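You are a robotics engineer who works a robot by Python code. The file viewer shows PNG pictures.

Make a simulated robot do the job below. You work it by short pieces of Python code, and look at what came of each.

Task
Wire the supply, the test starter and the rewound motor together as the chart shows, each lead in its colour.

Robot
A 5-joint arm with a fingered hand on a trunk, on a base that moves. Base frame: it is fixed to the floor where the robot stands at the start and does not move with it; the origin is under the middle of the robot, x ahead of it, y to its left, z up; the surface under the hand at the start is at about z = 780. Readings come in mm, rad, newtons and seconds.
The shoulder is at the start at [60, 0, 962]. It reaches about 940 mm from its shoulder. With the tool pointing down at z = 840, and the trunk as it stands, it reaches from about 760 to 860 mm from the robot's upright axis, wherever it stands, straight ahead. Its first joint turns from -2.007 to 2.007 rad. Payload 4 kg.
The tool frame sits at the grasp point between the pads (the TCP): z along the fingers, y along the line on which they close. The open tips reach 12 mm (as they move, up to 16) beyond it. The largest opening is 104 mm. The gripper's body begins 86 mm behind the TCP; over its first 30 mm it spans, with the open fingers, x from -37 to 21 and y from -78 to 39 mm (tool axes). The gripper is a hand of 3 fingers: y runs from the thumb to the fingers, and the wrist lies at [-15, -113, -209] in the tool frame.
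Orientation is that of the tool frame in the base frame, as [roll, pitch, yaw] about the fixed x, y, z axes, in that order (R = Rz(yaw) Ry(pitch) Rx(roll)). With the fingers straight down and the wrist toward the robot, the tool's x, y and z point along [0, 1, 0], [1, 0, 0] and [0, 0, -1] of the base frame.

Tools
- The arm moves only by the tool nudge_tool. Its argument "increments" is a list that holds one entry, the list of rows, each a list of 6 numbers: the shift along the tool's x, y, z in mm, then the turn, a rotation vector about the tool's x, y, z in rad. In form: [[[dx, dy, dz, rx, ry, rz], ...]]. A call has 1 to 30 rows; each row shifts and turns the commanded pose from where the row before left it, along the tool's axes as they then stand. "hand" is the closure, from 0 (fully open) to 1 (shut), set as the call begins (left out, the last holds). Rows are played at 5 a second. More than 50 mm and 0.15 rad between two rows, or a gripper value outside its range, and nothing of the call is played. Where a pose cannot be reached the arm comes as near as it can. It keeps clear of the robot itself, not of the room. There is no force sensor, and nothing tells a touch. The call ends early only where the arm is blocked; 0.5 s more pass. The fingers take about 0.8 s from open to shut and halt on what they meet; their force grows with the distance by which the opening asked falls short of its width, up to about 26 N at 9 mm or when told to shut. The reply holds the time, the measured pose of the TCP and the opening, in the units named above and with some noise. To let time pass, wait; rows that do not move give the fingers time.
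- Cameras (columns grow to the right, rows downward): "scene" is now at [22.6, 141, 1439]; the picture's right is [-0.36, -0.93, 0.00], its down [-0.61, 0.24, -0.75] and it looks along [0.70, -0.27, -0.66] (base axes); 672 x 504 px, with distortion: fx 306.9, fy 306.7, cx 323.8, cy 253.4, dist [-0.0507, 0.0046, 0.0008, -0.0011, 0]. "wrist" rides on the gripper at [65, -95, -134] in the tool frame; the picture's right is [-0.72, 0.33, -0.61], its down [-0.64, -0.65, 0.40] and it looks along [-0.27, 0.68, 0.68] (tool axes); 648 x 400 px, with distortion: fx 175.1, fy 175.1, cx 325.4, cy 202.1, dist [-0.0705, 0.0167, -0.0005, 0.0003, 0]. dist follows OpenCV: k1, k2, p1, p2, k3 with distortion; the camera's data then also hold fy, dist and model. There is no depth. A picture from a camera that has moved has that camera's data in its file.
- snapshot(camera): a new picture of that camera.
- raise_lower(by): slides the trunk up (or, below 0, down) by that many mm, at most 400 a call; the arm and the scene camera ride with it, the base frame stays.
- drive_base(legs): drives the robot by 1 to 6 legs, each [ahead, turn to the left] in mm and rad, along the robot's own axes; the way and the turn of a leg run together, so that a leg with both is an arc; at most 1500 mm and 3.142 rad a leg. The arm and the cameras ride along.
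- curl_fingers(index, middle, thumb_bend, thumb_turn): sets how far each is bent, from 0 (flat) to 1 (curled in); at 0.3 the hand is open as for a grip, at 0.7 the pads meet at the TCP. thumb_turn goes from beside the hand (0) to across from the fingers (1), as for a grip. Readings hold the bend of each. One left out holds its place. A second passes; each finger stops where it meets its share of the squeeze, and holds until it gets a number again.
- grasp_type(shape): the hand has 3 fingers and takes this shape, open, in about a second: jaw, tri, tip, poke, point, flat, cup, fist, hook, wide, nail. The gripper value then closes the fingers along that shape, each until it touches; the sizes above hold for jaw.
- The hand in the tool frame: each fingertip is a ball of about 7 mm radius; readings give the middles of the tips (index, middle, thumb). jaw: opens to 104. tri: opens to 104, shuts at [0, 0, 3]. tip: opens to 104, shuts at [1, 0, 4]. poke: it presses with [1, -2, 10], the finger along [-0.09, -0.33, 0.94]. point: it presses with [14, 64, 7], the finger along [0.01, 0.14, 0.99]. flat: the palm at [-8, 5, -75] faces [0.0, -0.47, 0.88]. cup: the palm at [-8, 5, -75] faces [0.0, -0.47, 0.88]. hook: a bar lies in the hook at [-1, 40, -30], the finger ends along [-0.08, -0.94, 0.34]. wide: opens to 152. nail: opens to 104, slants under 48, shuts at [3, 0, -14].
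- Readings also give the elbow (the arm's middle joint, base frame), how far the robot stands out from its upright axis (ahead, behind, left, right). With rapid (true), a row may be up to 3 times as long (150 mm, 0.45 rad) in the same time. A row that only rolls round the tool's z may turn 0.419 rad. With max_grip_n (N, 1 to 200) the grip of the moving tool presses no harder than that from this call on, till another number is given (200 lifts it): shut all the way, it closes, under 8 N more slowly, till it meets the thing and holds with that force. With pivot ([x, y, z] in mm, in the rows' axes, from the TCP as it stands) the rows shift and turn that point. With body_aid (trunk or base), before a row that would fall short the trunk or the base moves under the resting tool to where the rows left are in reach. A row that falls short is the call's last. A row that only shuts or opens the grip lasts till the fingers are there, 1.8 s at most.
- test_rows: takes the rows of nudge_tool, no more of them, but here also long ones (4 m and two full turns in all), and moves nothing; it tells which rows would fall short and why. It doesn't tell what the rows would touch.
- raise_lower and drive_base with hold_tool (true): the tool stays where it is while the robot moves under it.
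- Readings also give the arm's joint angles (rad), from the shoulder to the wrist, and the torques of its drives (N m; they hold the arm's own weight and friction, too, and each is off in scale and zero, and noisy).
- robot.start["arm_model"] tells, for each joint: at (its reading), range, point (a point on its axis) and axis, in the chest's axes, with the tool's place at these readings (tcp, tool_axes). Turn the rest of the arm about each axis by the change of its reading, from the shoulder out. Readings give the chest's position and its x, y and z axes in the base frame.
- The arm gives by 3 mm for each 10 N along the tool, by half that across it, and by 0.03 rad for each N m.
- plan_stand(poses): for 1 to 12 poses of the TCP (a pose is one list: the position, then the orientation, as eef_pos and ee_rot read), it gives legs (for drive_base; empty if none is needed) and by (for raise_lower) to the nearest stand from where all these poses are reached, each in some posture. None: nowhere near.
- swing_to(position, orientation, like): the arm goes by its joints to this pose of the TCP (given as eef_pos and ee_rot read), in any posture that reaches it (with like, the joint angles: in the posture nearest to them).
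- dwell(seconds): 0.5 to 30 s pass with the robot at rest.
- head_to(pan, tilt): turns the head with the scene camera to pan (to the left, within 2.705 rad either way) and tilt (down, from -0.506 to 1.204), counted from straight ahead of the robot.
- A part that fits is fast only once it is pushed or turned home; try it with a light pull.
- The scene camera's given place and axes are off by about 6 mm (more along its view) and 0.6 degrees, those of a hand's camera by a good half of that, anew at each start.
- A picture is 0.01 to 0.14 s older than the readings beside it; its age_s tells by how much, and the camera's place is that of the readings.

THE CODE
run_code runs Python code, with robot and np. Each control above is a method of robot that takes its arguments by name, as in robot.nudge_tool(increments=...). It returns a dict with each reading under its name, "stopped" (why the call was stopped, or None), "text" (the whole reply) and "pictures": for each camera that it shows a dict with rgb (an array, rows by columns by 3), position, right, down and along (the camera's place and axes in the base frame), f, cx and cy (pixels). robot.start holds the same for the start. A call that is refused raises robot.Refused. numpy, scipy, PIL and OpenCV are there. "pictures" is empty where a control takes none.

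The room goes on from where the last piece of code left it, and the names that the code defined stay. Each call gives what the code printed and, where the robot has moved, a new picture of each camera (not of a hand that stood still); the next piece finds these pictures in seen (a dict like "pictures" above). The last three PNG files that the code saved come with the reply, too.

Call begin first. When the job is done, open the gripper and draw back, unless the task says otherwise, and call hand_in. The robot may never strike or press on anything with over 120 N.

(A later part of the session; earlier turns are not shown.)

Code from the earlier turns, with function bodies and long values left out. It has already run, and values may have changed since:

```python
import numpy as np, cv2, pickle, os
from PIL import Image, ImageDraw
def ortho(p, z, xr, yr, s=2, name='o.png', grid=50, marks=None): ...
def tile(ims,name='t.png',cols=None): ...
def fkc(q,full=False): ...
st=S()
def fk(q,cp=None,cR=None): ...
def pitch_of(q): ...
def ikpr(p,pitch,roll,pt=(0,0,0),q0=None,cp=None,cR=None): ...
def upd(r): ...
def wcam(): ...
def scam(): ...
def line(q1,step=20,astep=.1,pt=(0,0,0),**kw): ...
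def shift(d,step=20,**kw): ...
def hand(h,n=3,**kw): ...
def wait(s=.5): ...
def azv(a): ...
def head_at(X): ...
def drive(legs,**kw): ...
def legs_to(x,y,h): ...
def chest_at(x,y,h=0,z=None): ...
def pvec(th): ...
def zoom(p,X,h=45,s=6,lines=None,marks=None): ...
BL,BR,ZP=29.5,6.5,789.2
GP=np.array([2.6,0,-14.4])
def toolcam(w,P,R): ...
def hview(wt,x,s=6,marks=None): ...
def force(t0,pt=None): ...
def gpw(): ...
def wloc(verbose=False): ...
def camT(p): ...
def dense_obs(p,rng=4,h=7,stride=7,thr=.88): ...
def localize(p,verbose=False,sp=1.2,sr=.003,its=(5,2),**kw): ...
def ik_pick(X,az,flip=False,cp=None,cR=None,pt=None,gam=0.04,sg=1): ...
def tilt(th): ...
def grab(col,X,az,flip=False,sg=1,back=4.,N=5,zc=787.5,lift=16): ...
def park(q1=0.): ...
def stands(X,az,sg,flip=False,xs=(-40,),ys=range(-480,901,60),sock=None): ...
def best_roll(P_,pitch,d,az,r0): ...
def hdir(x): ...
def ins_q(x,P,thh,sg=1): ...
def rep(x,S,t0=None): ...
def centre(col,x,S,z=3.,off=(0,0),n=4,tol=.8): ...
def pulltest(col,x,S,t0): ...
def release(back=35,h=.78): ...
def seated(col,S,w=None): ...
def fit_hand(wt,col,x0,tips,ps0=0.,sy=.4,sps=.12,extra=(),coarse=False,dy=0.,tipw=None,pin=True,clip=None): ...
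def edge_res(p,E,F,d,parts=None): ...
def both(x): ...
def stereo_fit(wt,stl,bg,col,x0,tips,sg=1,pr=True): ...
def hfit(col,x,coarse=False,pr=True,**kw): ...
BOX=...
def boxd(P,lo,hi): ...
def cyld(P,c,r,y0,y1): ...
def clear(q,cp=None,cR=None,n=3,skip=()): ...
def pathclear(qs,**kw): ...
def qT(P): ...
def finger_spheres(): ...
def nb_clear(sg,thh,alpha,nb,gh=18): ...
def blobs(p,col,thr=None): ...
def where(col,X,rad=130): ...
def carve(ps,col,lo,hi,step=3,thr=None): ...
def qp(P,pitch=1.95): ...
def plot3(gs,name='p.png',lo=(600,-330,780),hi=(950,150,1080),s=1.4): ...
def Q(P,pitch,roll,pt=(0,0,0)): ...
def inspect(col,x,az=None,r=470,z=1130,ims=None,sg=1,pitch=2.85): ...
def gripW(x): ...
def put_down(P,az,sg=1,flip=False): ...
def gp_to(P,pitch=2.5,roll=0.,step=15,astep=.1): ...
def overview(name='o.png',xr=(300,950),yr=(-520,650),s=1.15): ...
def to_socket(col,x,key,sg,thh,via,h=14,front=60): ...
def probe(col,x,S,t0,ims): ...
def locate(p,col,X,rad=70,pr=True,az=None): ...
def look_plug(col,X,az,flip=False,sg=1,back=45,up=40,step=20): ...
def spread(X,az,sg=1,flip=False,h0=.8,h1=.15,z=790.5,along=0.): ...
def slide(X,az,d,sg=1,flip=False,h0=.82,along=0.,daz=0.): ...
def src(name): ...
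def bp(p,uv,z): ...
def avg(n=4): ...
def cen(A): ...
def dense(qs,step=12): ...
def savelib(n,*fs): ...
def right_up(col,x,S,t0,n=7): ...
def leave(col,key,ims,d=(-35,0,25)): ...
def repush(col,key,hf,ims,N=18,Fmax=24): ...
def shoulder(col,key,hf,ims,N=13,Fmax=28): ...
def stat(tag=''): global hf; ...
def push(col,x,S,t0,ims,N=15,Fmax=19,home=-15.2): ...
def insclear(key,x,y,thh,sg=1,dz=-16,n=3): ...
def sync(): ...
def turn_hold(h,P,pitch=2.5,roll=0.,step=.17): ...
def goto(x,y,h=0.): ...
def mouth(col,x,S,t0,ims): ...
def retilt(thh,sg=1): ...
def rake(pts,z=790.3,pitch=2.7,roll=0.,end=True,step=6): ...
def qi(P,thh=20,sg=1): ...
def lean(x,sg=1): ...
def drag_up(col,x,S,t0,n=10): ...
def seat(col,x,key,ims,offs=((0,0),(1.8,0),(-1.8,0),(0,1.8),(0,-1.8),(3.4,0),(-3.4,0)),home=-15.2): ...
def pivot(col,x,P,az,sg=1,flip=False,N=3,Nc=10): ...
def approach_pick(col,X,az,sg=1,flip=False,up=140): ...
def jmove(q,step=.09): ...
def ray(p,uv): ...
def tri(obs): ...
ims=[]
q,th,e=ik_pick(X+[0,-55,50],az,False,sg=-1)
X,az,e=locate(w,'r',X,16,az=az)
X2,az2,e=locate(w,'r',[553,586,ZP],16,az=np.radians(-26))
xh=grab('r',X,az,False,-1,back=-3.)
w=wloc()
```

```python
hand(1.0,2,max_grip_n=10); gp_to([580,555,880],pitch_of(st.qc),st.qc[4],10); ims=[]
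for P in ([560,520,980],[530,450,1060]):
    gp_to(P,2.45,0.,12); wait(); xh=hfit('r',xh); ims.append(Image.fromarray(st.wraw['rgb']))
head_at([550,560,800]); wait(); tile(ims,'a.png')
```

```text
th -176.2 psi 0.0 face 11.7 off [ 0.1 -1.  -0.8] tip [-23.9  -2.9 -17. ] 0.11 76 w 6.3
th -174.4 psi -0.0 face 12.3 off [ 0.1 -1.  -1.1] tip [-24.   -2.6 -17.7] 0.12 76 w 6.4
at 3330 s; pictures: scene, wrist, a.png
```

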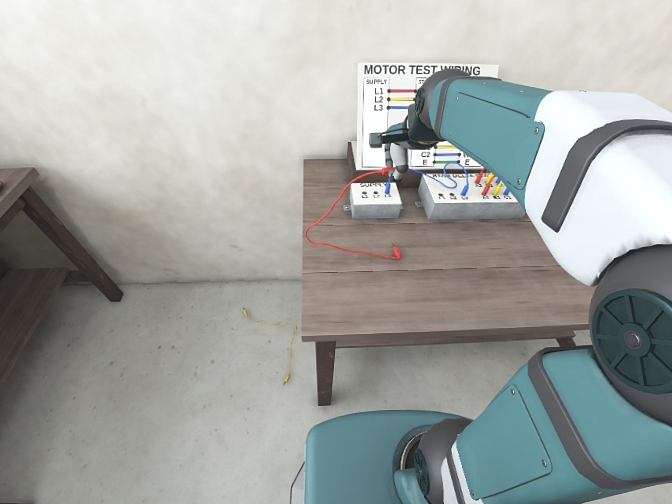

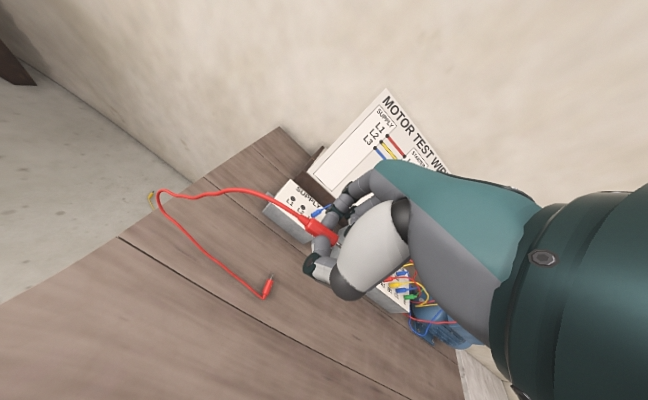

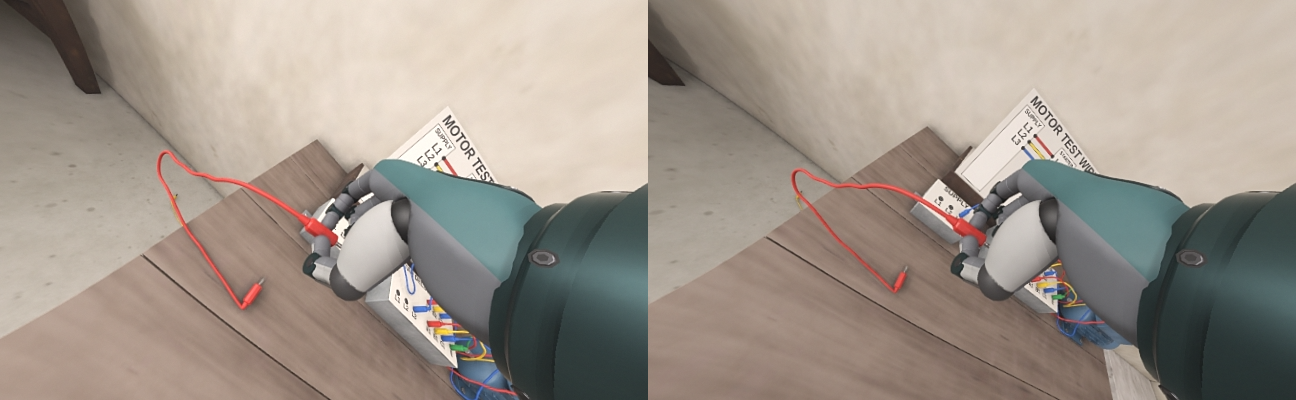

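```python
gp_to([500,380,1150],2.4,0.,12); upd(robot.raise_lower(by=270)); wait(3); xh=hfit('r',xh)
gp_to([480,150,1420],2.4,0.,14); print(st.base, st.w)
print(legs_to(0,90,0))
```

```text
th -168.1 psi 0.0 face 11.5 off [ 0.3 -1.  -1.6] tip [-24.1  -3.5 -21.2] 0.16 79 w 5.2
[-20.439 426.395  -0.032] 5.2
[[0, np.float64(-1.4779028912839884)], [np.float64(337.01547194096656), 0], [0, np.float64(1.5101134270373473)]]
at 3348 s; pictures: scene, wrist
```

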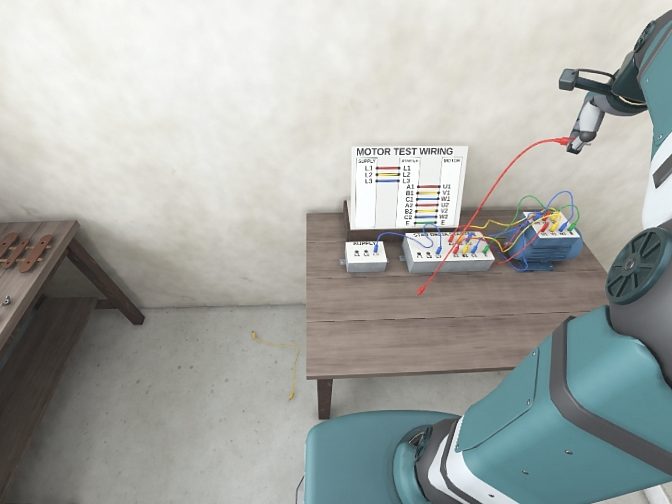

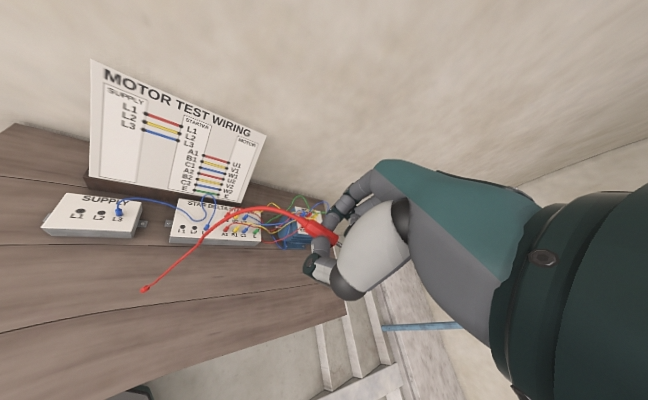

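```python
P=[480,230,1420]; gp_to(P,2.4,0.,14)
turn_hold(-1.5,P,2.4,0.,step=.22); print(st.base,st.w)
drive([[335,0]]); p,R=fk(st.qc); P=p+R@GP; print(st.base,P.round(),st.w)
P=[490,float(P[1]),1420]; turn_hold(0.,P,2.4,0.,step=.22); wait(4); xh=hfit('r',xh); print(st.base)
```

```text
[-21.727 427.389  -1.498] 5.7
[ 6.939 98.955 -1.497] [ 502. -106. 1419.] 5.7
th -158.9 psi 0.0 face 12.1 off [ 0.3 -0.9 -0.7] tip [-22.7  -2.8 -25.7] 0.13 78 w 6.5
[ 3.584 96.648  0.002]
at 3417 s; pictures: scene, wrist
```

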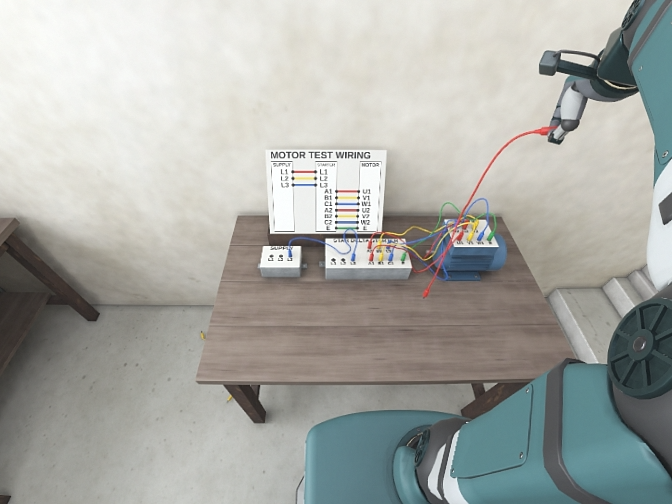

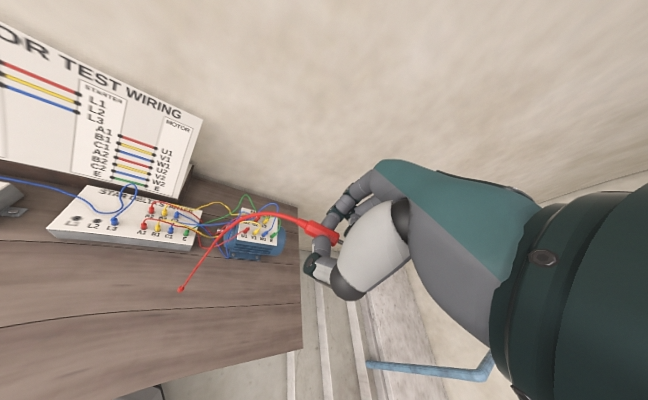

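```python
dy=-125
gp_to([515,-10+dy,1420],2.4,0.,12); wait(4); gp_to([515,-10+dy,1345],2.4,0.,12); gp_to([515,-50+dy,1330],2.4,0.,10)
for P,dz in [([515,-100+dy,1330],67),([515,-170+dy,1263],67),([495,-225+dy,1196],67),([450,-235+dy,1129],67)]:
    gp_to(P,2.4,0.2 if P[1]<-200+dy else 0.,14); upd(robot.raise_lower(by=-dz))
print(st.cp,fk(st.qc)[0],st.w)
gp_to([410,-205+dy,1030],2.7,1.0,14); gp_to([388,-140+dy,975],3.1,1.7,14)
gp_to([392,-70+dy,910],3.5,2.15,12); gp_to([398,-15+dy,850],3.85,2.45,12); wait(); xh=hfit('r',xh); print(st.w)
```

```text
[  2.86   96.725 966.7  ] [ 450.529 -363.041 1047.784] 5.9
th -153.3 psi -0.0 face 11.8 off [ 0.6 -0.9 -1.2] tip [-22.1  -2.9 -28.5] 0.12 79 w 5.9
5.9
at 3454 s; pictures: scene, wrist
```

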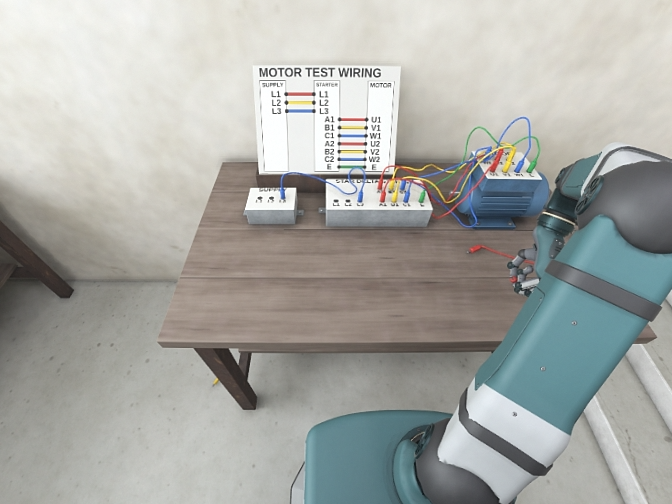

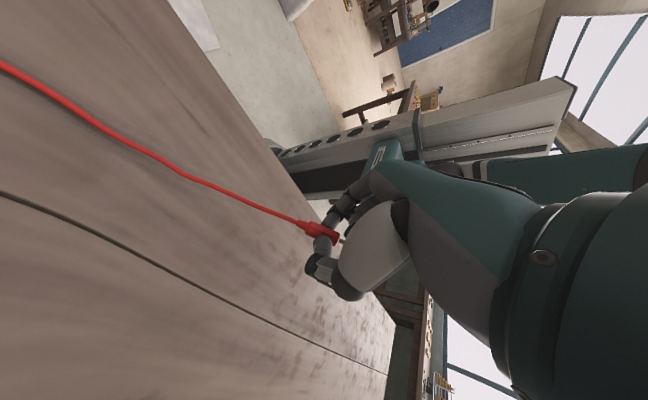

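```python
put_down([405,15+dy],np.radians(86),-1,True)
shift([0,0,60],15); gp_to([400,15+dy,1000],3.2,1.6,20); gp_to([430,-50+dy,1080],2.5,0.,20); park(1.5); head_at([500,-150,790]); wait(); overview('o.png',(300,750),(-520,300),1.4);
```

```text
down [ 0.4 -0.2 -0.6]
at 3476 s; pictures: scene, wrist, o.png
```

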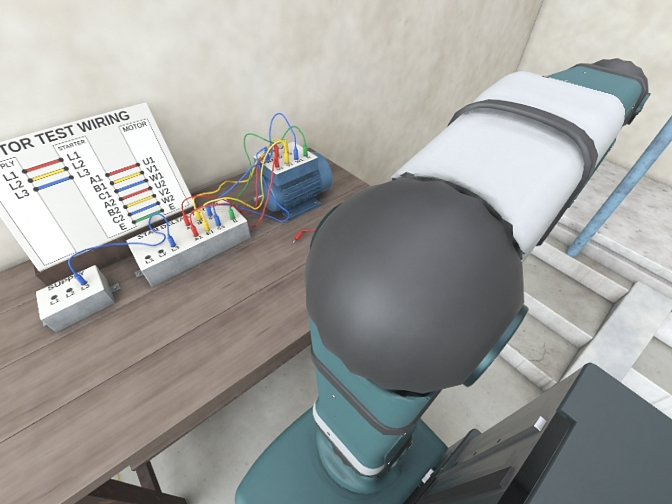

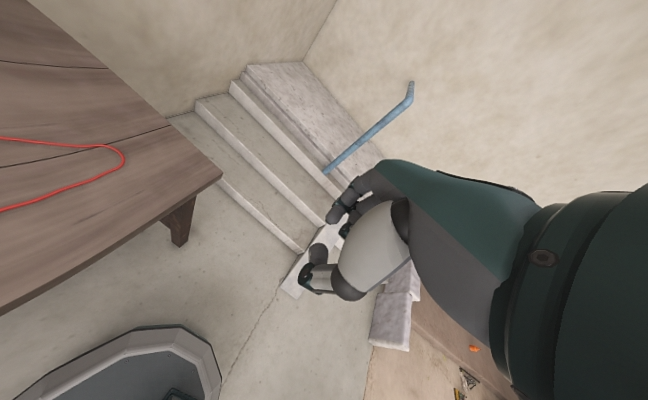

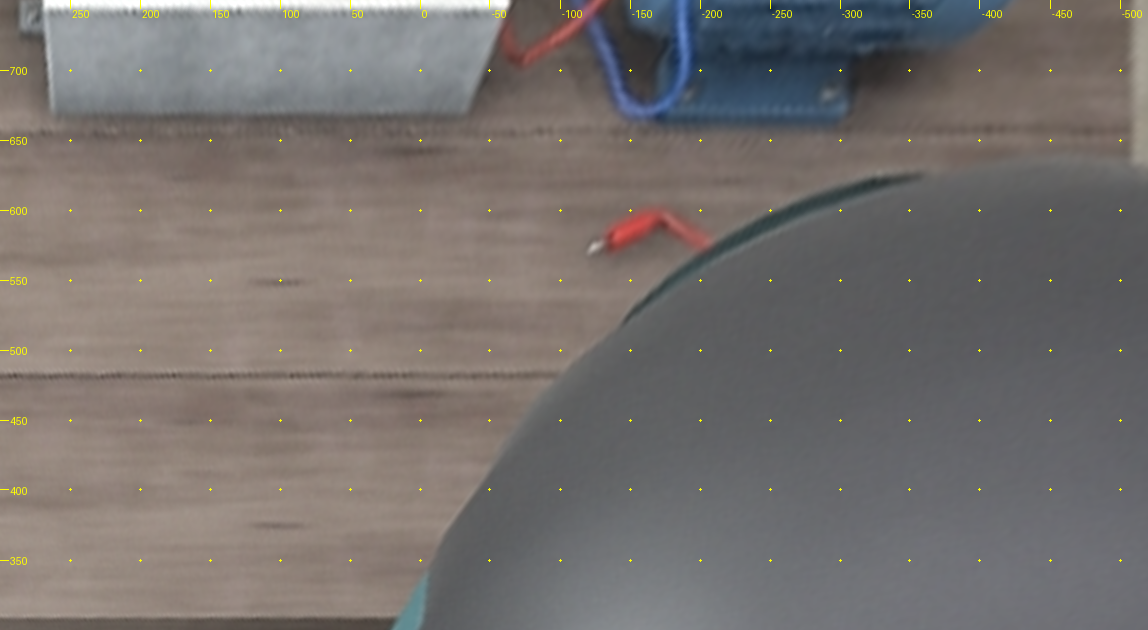

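```python
park(0.2); print({k:v for k,v in st.r.items() if k not in ('text','pictures')})
print(BOX)
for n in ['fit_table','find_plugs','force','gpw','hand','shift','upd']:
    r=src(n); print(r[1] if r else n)
```

```text
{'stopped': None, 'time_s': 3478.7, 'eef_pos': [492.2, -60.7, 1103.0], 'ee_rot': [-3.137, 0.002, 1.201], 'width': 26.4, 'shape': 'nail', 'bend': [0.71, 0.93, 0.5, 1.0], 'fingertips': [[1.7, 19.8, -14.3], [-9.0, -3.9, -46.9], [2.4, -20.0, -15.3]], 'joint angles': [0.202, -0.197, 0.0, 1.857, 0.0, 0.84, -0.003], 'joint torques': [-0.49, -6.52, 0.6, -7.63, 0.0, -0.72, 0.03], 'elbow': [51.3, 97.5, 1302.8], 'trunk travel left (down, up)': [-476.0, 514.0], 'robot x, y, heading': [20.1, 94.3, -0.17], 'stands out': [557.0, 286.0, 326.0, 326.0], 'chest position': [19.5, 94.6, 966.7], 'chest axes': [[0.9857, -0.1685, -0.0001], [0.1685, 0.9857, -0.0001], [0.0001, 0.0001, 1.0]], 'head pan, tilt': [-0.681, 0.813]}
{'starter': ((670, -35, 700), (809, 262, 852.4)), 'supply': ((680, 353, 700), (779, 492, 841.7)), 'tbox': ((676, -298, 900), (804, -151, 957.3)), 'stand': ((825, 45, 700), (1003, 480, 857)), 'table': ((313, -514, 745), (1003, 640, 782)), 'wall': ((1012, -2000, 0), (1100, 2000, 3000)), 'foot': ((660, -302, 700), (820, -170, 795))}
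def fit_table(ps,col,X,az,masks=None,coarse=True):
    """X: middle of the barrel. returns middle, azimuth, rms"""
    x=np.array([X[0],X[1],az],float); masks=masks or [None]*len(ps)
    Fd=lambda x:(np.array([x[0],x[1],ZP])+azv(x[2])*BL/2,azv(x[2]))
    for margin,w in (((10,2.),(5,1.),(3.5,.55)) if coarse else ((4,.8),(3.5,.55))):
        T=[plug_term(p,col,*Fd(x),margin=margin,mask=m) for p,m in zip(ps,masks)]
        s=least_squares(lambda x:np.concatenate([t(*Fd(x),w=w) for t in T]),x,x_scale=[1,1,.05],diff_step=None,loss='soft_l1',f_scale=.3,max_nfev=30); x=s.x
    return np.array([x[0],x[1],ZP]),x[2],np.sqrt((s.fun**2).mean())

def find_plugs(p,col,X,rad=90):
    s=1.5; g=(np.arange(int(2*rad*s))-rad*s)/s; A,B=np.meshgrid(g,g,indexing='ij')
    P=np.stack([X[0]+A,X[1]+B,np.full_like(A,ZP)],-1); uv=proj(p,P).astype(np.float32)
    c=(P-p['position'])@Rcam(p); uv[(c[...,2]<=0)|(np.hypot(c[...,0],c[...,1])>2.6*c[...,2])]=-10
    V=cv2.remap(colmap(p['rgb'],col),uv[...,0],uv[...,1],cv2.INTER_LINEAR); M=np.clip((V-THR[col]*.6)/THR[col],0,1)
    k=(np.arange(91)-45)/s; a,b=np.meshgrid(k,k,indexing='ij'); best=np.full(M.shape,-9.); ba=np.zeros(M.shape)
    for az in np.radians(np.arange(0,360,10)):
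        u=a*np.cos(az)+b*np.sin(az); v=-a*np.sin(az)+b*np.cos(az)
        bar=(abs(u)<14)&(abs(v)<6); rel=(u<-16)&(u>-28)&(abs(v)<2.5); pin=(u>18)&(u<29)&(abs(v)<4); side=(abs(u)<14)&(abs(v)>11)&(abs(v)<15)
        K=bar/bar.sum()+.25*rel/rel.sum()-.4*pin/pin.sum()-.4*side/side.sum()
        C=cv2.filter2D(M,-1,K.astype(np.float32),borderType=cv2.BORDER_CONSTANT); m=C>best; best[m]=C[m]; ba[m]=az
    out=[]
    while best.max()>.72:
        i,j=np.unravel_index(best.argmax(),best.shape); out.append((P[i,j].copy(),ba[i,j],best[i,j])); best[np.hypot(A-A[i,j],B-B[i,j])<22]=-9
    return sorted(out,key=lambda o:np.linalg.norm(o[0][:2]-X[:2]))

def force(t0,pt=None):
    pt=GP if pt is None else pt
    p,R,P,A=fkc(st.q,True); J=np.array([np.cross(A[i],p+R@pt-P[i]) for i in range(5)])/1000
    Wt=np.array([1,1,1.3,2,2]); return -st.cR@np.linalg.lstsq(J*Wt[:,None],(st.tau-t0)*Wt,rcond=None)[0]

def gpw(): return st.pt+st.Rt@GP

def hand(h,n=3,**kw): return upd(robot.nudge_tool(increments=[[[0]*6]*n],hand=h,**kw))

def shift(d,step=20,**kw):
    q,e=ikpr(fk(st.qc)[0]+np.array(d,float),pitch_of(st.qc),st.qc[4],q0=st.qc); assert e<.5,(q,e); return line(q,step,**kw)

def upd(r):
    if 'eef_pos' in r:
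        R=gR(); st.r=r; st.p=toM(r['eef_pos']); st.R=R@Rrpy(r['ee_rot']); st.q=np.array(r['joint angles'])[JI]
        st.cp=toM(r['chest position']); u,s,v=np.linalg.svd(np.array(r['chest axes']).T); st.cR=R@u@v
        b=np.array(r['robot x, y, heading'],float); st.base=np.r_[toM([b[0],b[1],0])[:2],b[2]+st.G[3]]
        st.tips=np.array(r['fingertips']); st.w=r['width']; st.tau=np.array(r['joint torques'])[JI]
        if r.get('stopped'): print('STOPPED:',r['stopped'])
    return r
at 3479 s; pictures: scene, wrist
```

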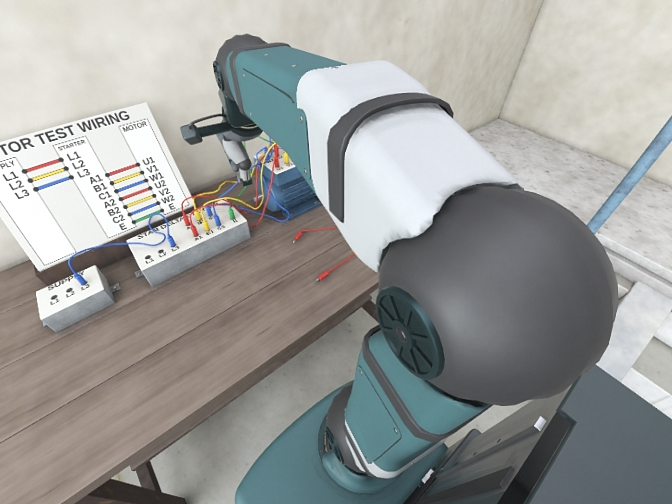

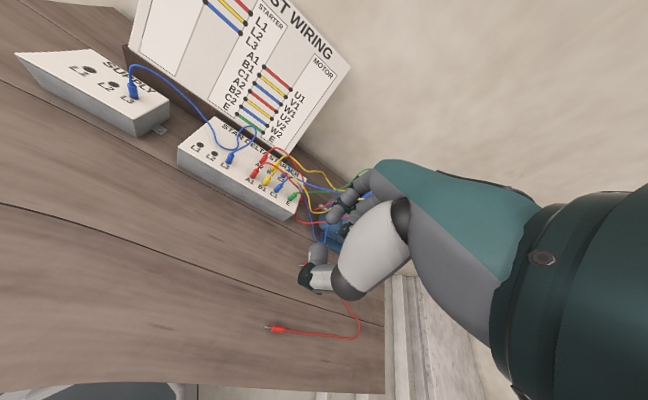

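```python
park(0.6); goto(20,1060,0); park(-.9); head_at([620,850,0]); wait(); sc=scam(); st.sc=sc
ortho(sc,4,(300,1050),(500,1350),1.1,'o.png');
```

```text
base [  13.676 1067.463   -0.002]
at 3498 s; pictures: scene, wrist, o.png
```

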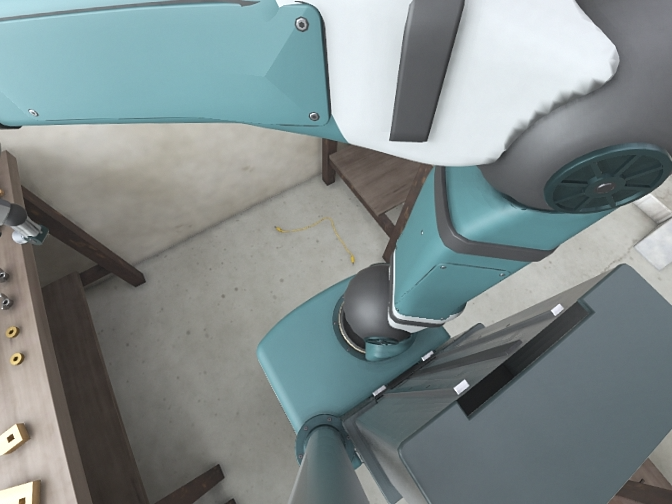

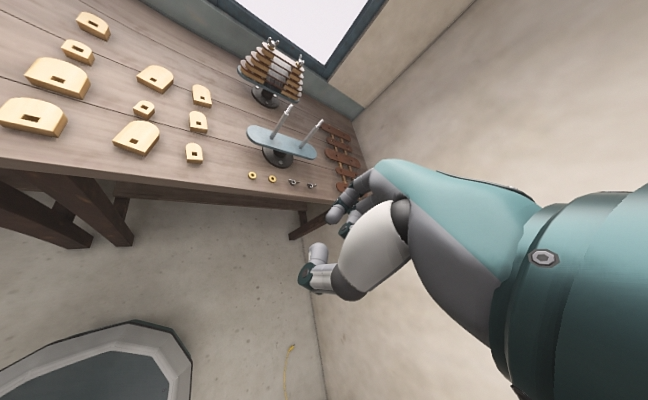

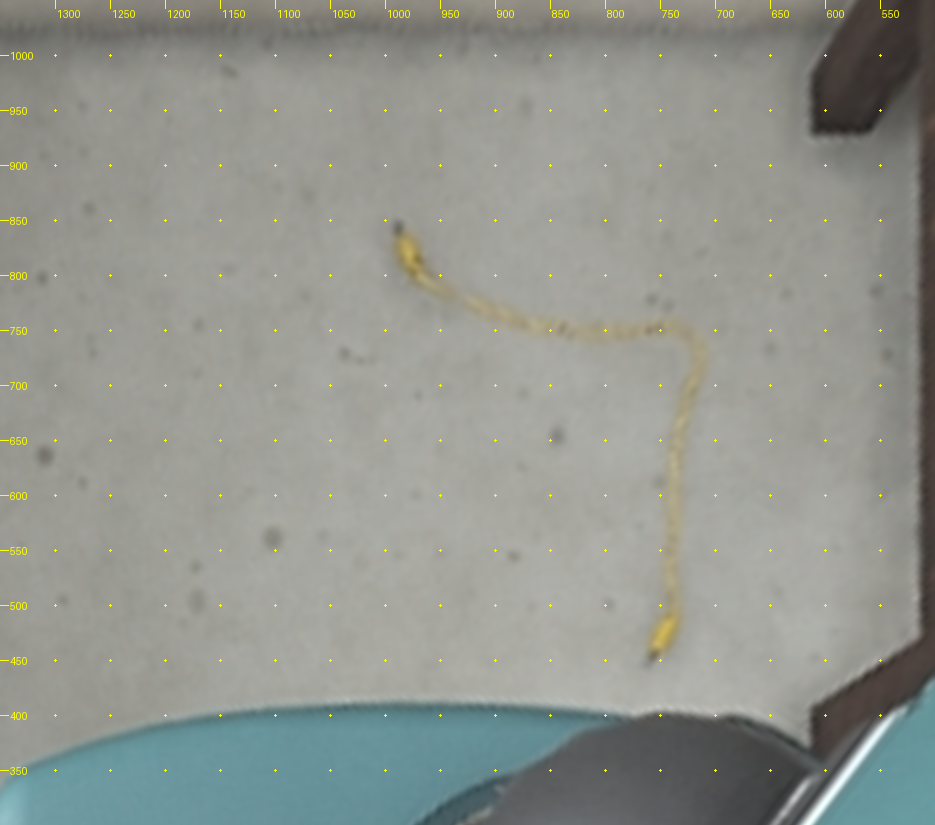

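```python
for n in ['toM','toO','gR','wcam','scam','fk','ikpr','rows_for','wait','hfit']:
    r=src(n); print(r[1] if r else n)
print(st.G)
for x,y,h in [(14,1067,0),(110,1093,.26),(125,1120,.4)]:
    cp,cR=chest_at(x,y,h,500.)
    for a in (20,45,70):
        q,th,e=ik_pick(np.array([820,982,7.5]),np.radians(a),False,cp,cR); p,R,pts,ax=fkc(q,True)
        print((x,y),a,q.round(2),round(np.degrees(th)),round(e,1),'elbow',(cp+cR@pts[2]).round(),'wrist',(cp+cR@pts[3]).round())
```

```text
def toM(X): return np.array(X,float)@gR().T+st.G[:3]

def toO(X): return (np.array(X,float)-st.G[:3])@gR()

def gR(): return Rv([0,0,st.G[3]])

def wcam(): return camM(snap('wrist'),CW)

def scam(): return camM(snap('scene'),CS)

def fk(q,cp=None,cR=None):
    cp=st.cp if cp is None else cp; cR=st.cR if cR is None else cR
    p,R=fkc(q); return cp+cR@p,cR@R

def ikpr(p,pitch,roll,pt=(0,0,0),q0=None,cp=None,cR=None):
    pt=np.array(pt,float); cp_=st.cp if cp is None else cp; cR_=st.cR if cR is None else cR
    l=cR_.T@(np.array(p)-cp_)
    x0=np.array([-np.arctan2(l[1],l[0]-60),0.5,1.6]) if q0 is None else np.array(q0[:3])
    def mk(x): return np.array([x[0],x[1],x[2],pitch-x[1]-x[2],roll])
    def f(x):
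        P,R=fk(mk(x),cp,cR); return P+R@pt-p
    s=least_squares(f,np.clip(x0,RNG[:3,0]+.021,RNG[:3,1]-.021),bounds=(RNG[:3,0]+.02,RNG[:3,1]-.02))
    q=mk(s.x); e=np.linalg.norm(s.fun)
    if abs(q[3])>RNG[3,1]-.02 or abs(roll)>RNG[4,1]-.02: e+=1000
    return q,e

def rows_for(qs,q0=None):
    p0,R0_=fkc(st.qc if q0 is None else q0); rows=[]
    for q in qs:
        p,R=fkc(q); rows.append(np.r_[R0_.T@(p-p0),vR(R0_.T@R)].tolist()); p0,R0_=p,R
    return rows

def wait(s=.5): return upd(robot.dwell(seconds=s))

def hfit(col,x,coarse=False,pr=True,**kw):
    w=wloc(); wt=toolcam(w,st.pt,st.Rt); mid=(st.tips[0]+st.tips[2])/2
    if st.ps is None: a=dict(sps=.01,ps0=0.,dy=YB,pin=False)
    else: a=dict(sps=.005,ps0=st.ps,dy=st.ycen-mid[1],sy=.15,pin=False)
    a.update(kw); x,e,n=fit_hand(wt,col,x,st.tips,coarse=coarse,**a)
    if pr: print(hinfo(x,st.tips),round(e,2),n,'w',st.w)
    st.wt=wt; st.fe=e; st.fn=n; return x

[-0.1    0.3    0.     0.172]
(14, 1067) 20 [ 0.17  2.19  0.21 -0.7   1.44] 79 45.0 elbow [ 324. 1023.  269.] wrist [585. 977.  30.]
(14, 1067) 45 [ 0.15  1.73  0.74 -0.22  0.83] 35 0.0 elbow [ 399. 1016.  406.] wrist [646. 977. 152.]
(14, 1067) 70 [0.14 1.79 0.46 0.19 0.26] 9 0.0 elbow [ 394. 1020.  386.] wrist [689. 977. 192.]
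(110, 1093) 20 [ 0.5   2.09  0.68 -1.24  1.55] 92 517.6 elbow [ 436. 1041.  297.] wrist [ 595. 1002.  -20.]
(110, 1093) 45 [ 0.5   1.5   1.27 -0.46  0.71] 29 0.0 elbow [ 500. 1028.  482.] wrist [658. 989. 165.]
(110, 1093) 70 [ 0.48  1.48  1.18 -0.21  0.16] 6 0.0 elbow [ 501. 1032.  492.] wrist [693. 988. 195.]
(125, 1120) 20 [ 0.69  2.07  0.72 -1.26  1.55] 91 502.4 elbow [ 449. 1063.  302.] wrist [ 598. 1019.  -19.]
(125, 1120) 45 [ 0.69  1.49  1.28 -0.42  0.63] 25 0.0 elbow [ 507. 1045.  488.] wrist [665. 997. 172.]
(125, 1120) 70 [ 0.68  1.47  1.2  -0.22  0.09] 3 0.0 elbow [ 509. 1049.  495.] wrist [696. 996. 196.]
at 3498 s; pictures: none, as the robot has not moved
```

```python
park(0.2); drive([[0,.26],[100,0]]); print(st.base); park(.45)
upd(robot.raise_lower(by=-260)); upd(robot.raise_lower(by=-205)); print(st.cp,st.r['trunk travel left (down, up)'])
_localize=localize
def floor_mode(on):
    global localize
    st.G[2]=782.5 if on else 0.; localize=(lambda p,verbose=False,**kw:(p,None)) if on else _localize; upd(st.r)
floor_mode(True); print(st.cp,st.p)
gp_to([740,975,1100],2.4,0.,25); gp_to([790,950,880],2.4,0.,20); wait(); w=wloc()
X,az,e=locate(w,'y',[820,982,ZP],40,az=np.radians(20))
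ortho(w,789,(700,920),(860,1080),3.5,'o.png',marks=[X]);
```

```text
[ 110.782 1095.678    0.259]
[ 109.985 1094.424  502.5  ] [-12.0, 978.0]
[ 109.985 1094.424 1285.   ] [ 602.398 1040.81  1422.3  ]
plug [815.9 980.2] 24.1 rms 0.043 others []
at 3517 s; pictures: scene, wrist, o.png
```

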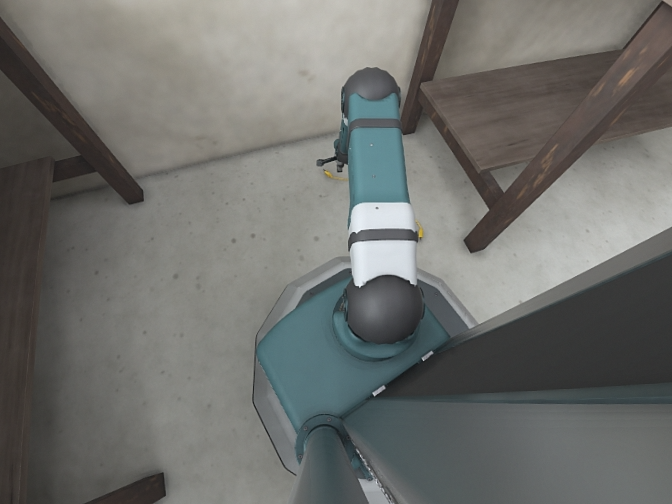

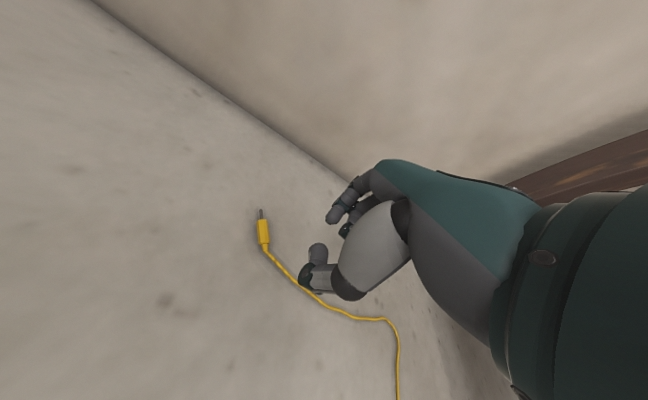

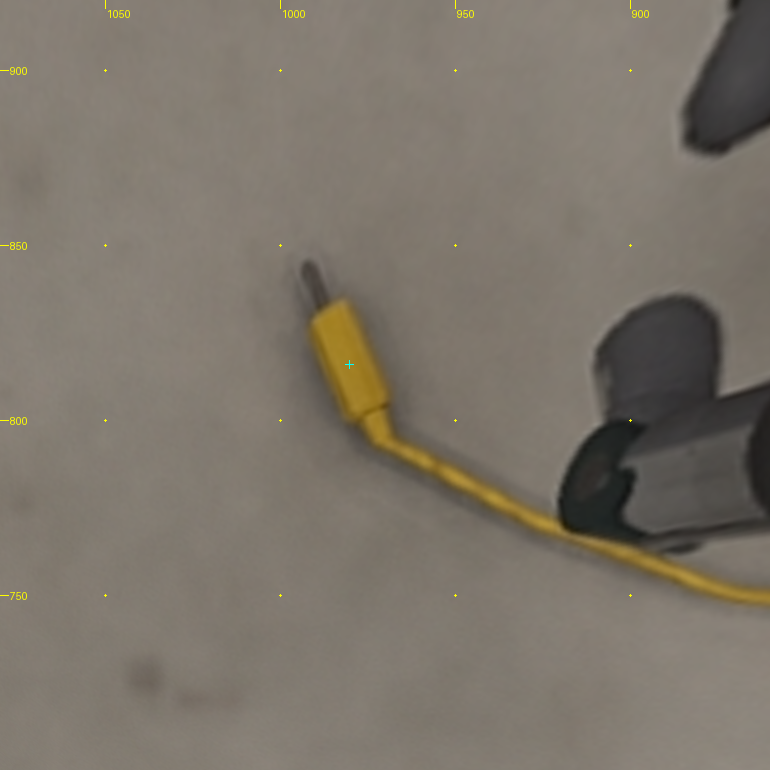

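```python
Rr=X-azv(az)*15
pts=[(Rr+azv(np.radians(a))*r)[:2] for a,r in ((-12,41),(10,40),(28,41),(45,42),(60,43))]; print(np.round(pts))
print([ikpr(np.r_[p,790],2.6,0.)[1].round(2) for p in pts])
rake(pts,z=791.,pitch=2.6)
X,az,w=look_plug('y',Rr+azv(np.radians(72))*20,np.radians(72))
ortho(w,789,(700,920),(860,1080),3.5,'o.png',marks=[X]);
```

```text
[[ 842.  966.]
 [ 842.  981.]
 [ 838.  993.]
 [ 832. 1004.]
 [ 824. 1011.]]
[np.float64(0.0), np.float64(0.0), np.float64(0.0), np.float64(0.0), np.float64(0.0)]
rake down z 791.0 [ 0.8 -0.4  7.6] [3.6 1.4 2.4] [ 2.1 -1.   3.2]
plug [805.6 989.6] 67.6 rms 0.047 others []
at 3539 s; pictures: scene, wrist, o.png
```

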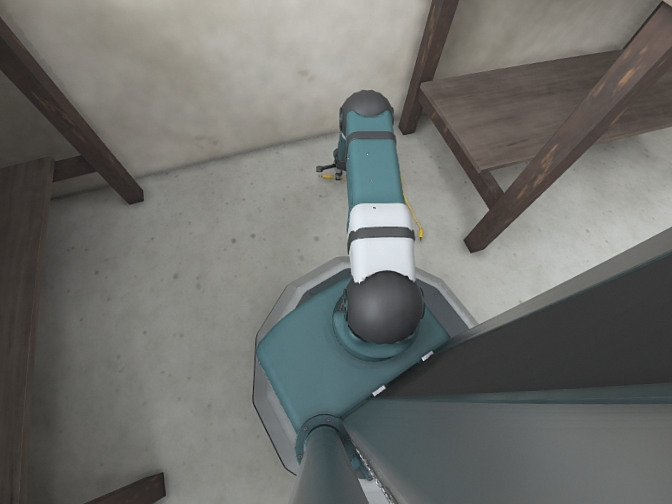

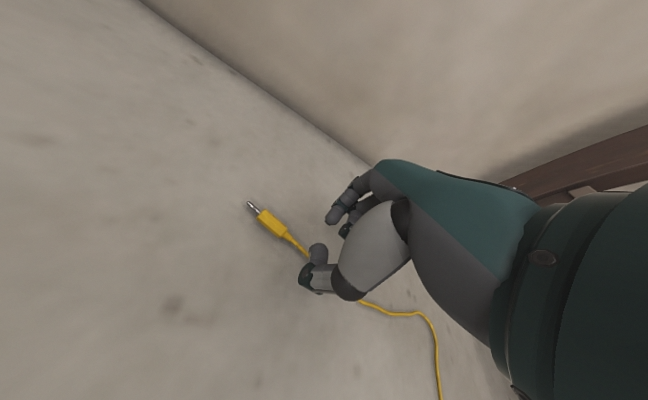

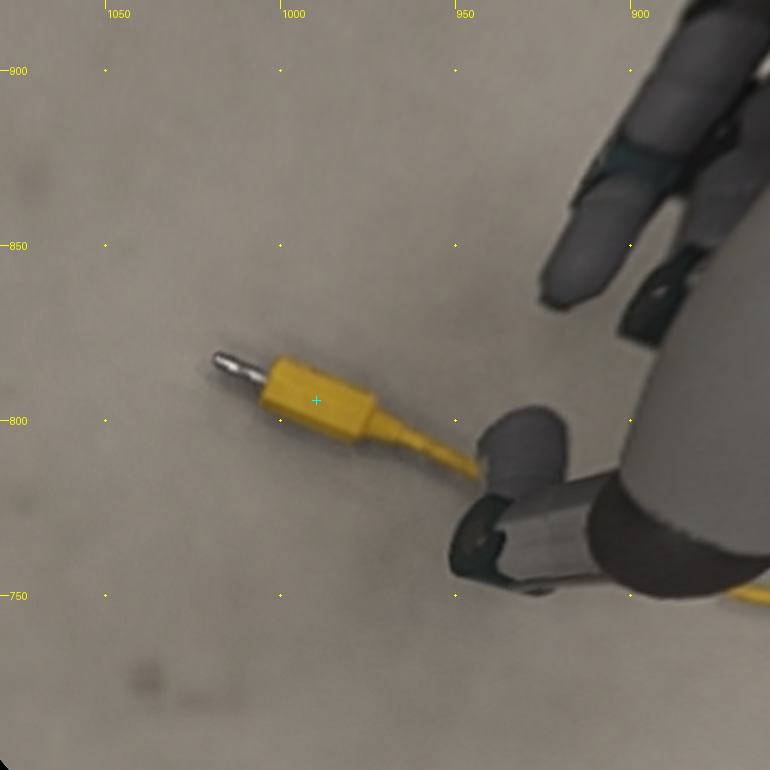

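```python
print('meas-cmd',(st.p-fk(st.qc)[0]).round(1),'fk(q)-meas',(fk(st.q)[0]-st.p).round(1))
G=X-azv(az)*4; G[2]=790.
def qz(z,G=G):
    q,th,e=ik_pick(np.r_[G[:2],z],az); assert e<1; return q
line(qz(820),12); wait(); w=wloc(); Xb,ab,e=locate(w,'y',X,25,az=az)
line(qz(801),6); wait(); t0=st.tau.copy(); wloc(); print((gpw()-G).round(1))
for z in (797,795,793.5,792,790.5,789,787.5):
    line(qz(z),3); wait(); F=force(t0); wloc(); print(z,(gpw()-G).round(1),F.round(1))
    if F[2]>2.5: break
zoom(st.wl,G,30,8).save('a.png')
```

```text
meas-cmd [-0.5  0.8 -1.3] fk(q)-meas [ 1.1 -0.3 -2.9]
plug [806.5 990.3] 72.9 rms 0.394 others []
[ 0.7  1.7 11.1]
797 [0.8 1.7 5.7] [ 0.3 -0.5 -0.3]
795 [0.1 1.9 3.7] [ 0.9 -0.4 -0.9]
793.5 [0.1 1.9 3.4] [ 0.4 -0.1  0.9]
792 [1.2 1.4 2.3] [-2.2  1.8  6.6]
at 3546 s; pictures: scene, wrist, a.png
```

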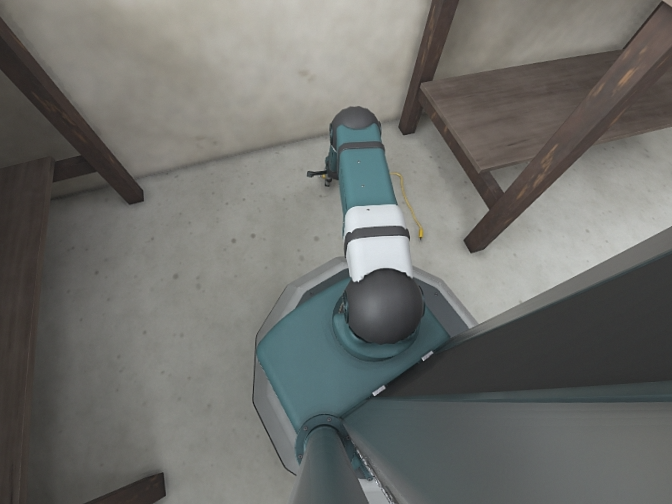

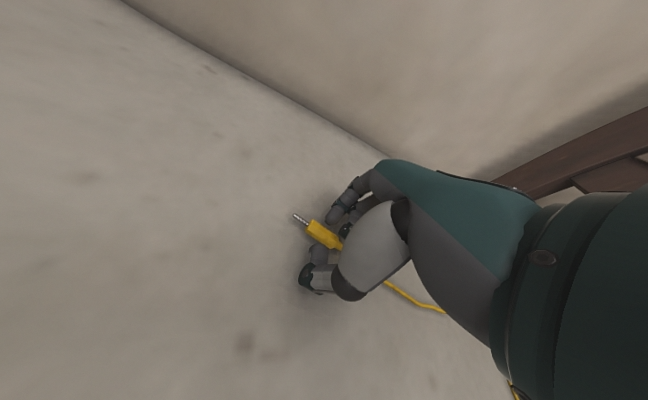

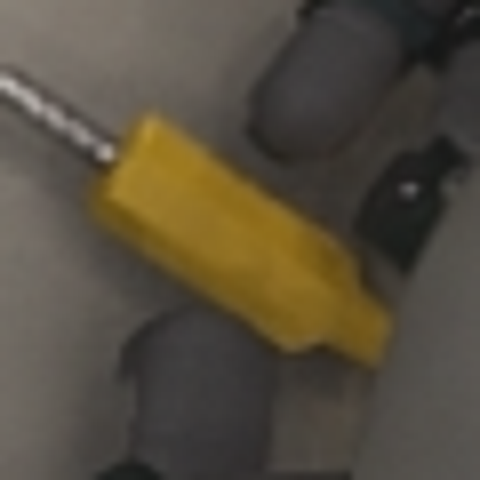

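```python
q,th,e=ik_pick(np.r_[G[:2],792.5],az); line(q,3); st.ps=None
hand(1.0,6,max_grip_n=5); shift([0,0,16],8); wait(); print(st.w)
mid=(st.tips[0]+st.tips[2])/2
xh=hfit('y',np.r_[mid+pvec(th)*(BL/2+4),th,0],True); hview(st.wt,xh,5).save('a.png')
```

```text
8.4
th 8.1 psi -0.0 face 16.9 off [ 0.  -0.9 -0.2] tip [35.3 -4.3 -9.5] 0.15 56 w 8.4
at 3550 s; pictures: scene, wrist, a.png
```

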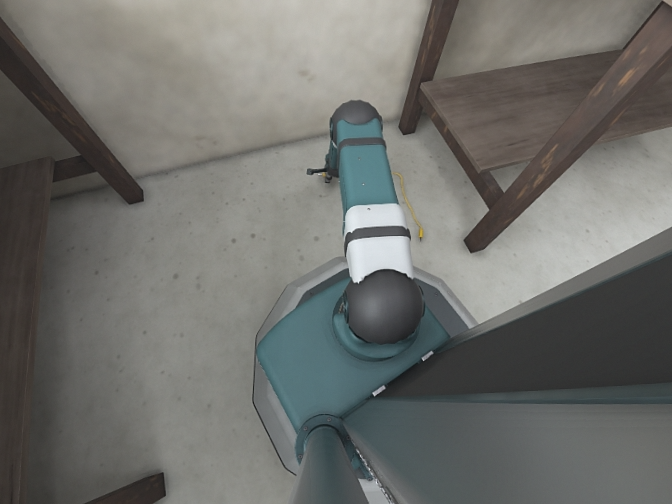

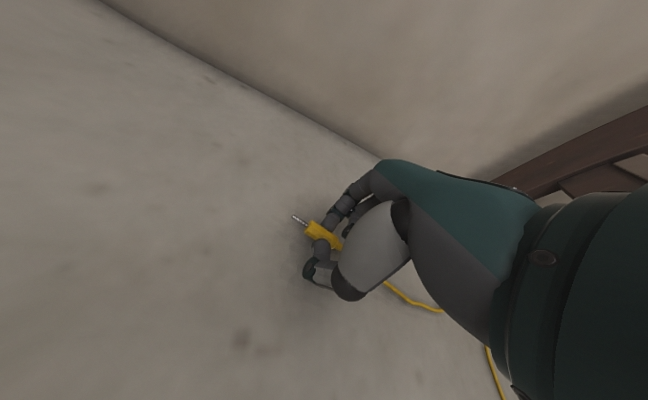

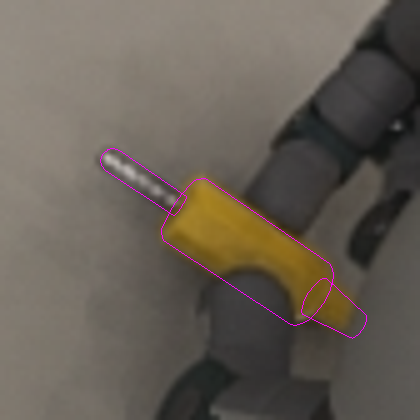

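```python
hand(1.0,2,max_grip_n=10); shift([0,0,70],12)
gp_to([730,940,782.5+330],2.45,0.,15); gp_to([660,900,782.5+560],2.45,0.,15); gp_to([640,900,782.5+690],2.4,0.,15); wait(2)
xh=hfit('y',xh); a=Image.fromarray(st.wraw['rgb'])
floor_mode(False); print(st.cp,st.p)
upd(robot.raise_lower(by=400)); upd(robot.raise_lower(by=335)); wait(2); xh=hfit('y',xh); print(st.cp,st.p); a.save('a.png'); head_at([600,800,900]);
```

```text
th -9.1 psi -0.0 face 18.3 off [-0.1 -0.9 -0.6] tip [ 36.4  -3.7 -19.5] 0.08 61 w 7.0
[ 110.186 1093.849  503.3  ] [641.059 898.119 675.6  ]
th -13.1 psi -0.1 face 18.1 off [ 0.  -0.9  0.1] tip [ 35.7  -4.3 -21.7] 0.11 62 w 5.6
[ 109.085 1093.76  1236.9  ] [ 640.592  896.718 1410.9  ]
at 3580 s; pictures: scene, wrist, a.png
```

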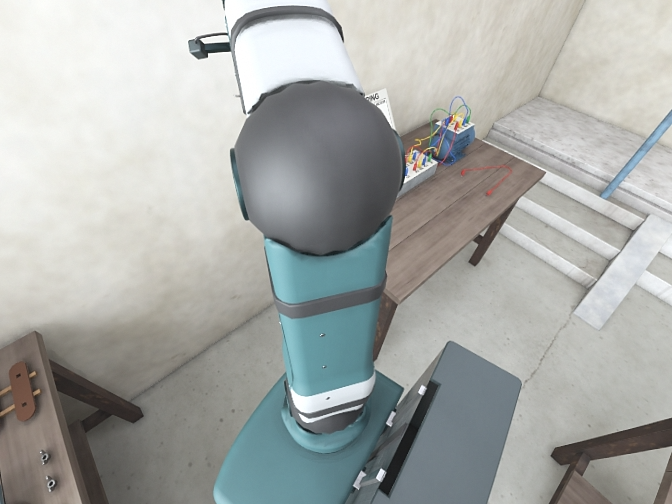

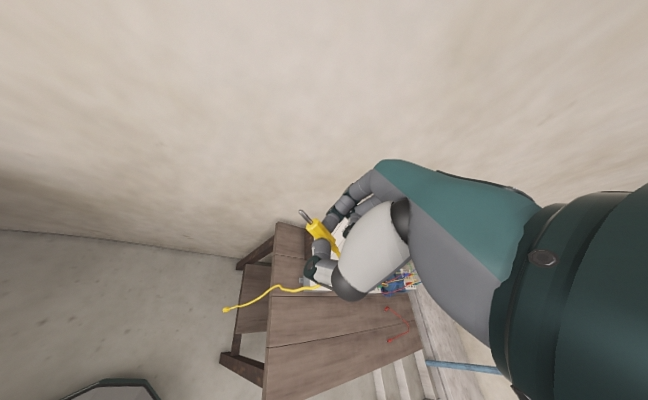

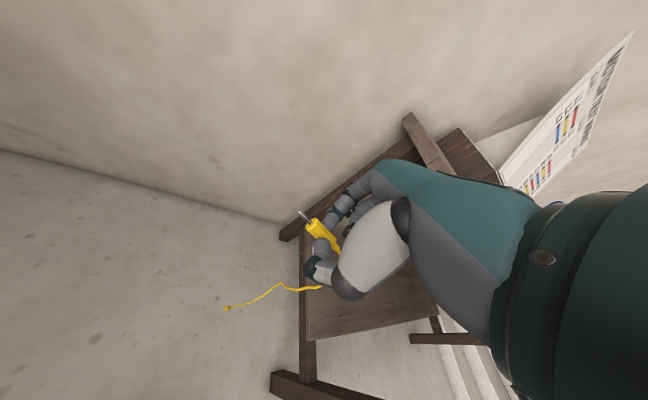

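```python
gp_to([620,860,1440],2.4,0.,14); drive([[-105,0]]); print(st.base)
P=[480,560,1440]; gp_to([540,700,1440],2.4,0.,14); gp_to(P,2.4,0.,14); wait(2); print(st.w); a=Image.fromarray(wcam()['rgb'])
h=np.arctan2(380-st.base[1],-10-st.base[0]); print(h)
turn_hold(h,P,2.4,0.,step=.24); print(st.base,st.w)
drive([[st.base[1]-380,0]]); p,R=fk(st.qc); P=p+R@GP; print(st.base,P.round(),st.w); a.save('a.png')
```

```text
[   5.961 1068.053    0.258]
5.8
-1.5941326073193933
[   9.593 1065.841   -1.595] 5.6
[ -8.127 374.739  -1.592] [ 463. -131. 1441.] 5.8
at 3634 s; pictures: scene, wrist, a.png
```

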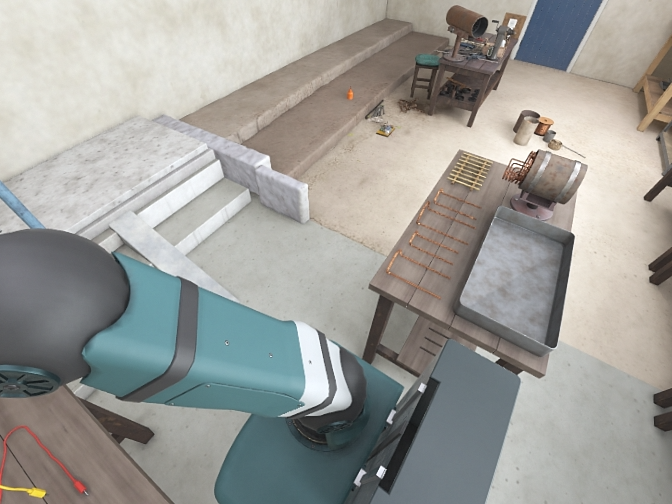

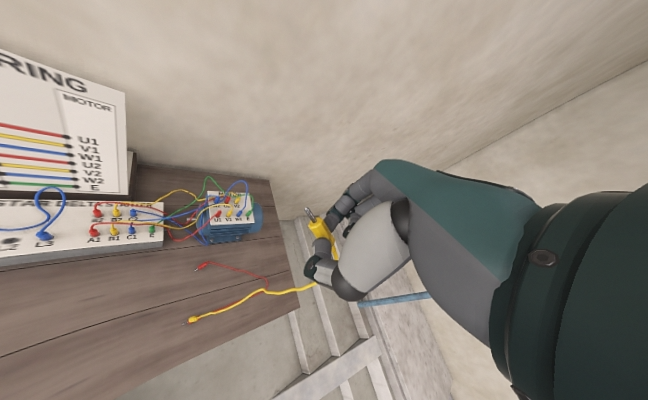

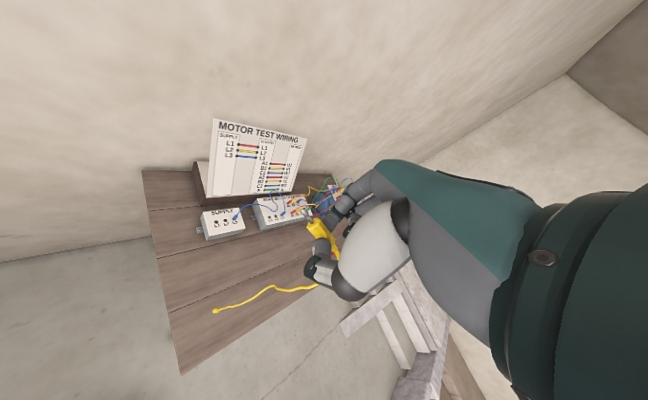

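```python
P=[470,70,1440]; gp_to(P,2.4,0.,14); turn_hold(0.,P,2.4,0.,step=.24); head_at([470,70,950]); wait(4); xh=hfit('y',xh); print(st.base)
sc=scam(); w=st.wraw
```

```text
th -22.1 psi -0.1 face 17.5 off [-0.1 -1.1 -0.2] tip [ 34.3  -3.1 -27.7] 0.32 57 w 4.1
[ -5.107 375.466   0.006]
at 3680 s; pictures: scene, wrist
```

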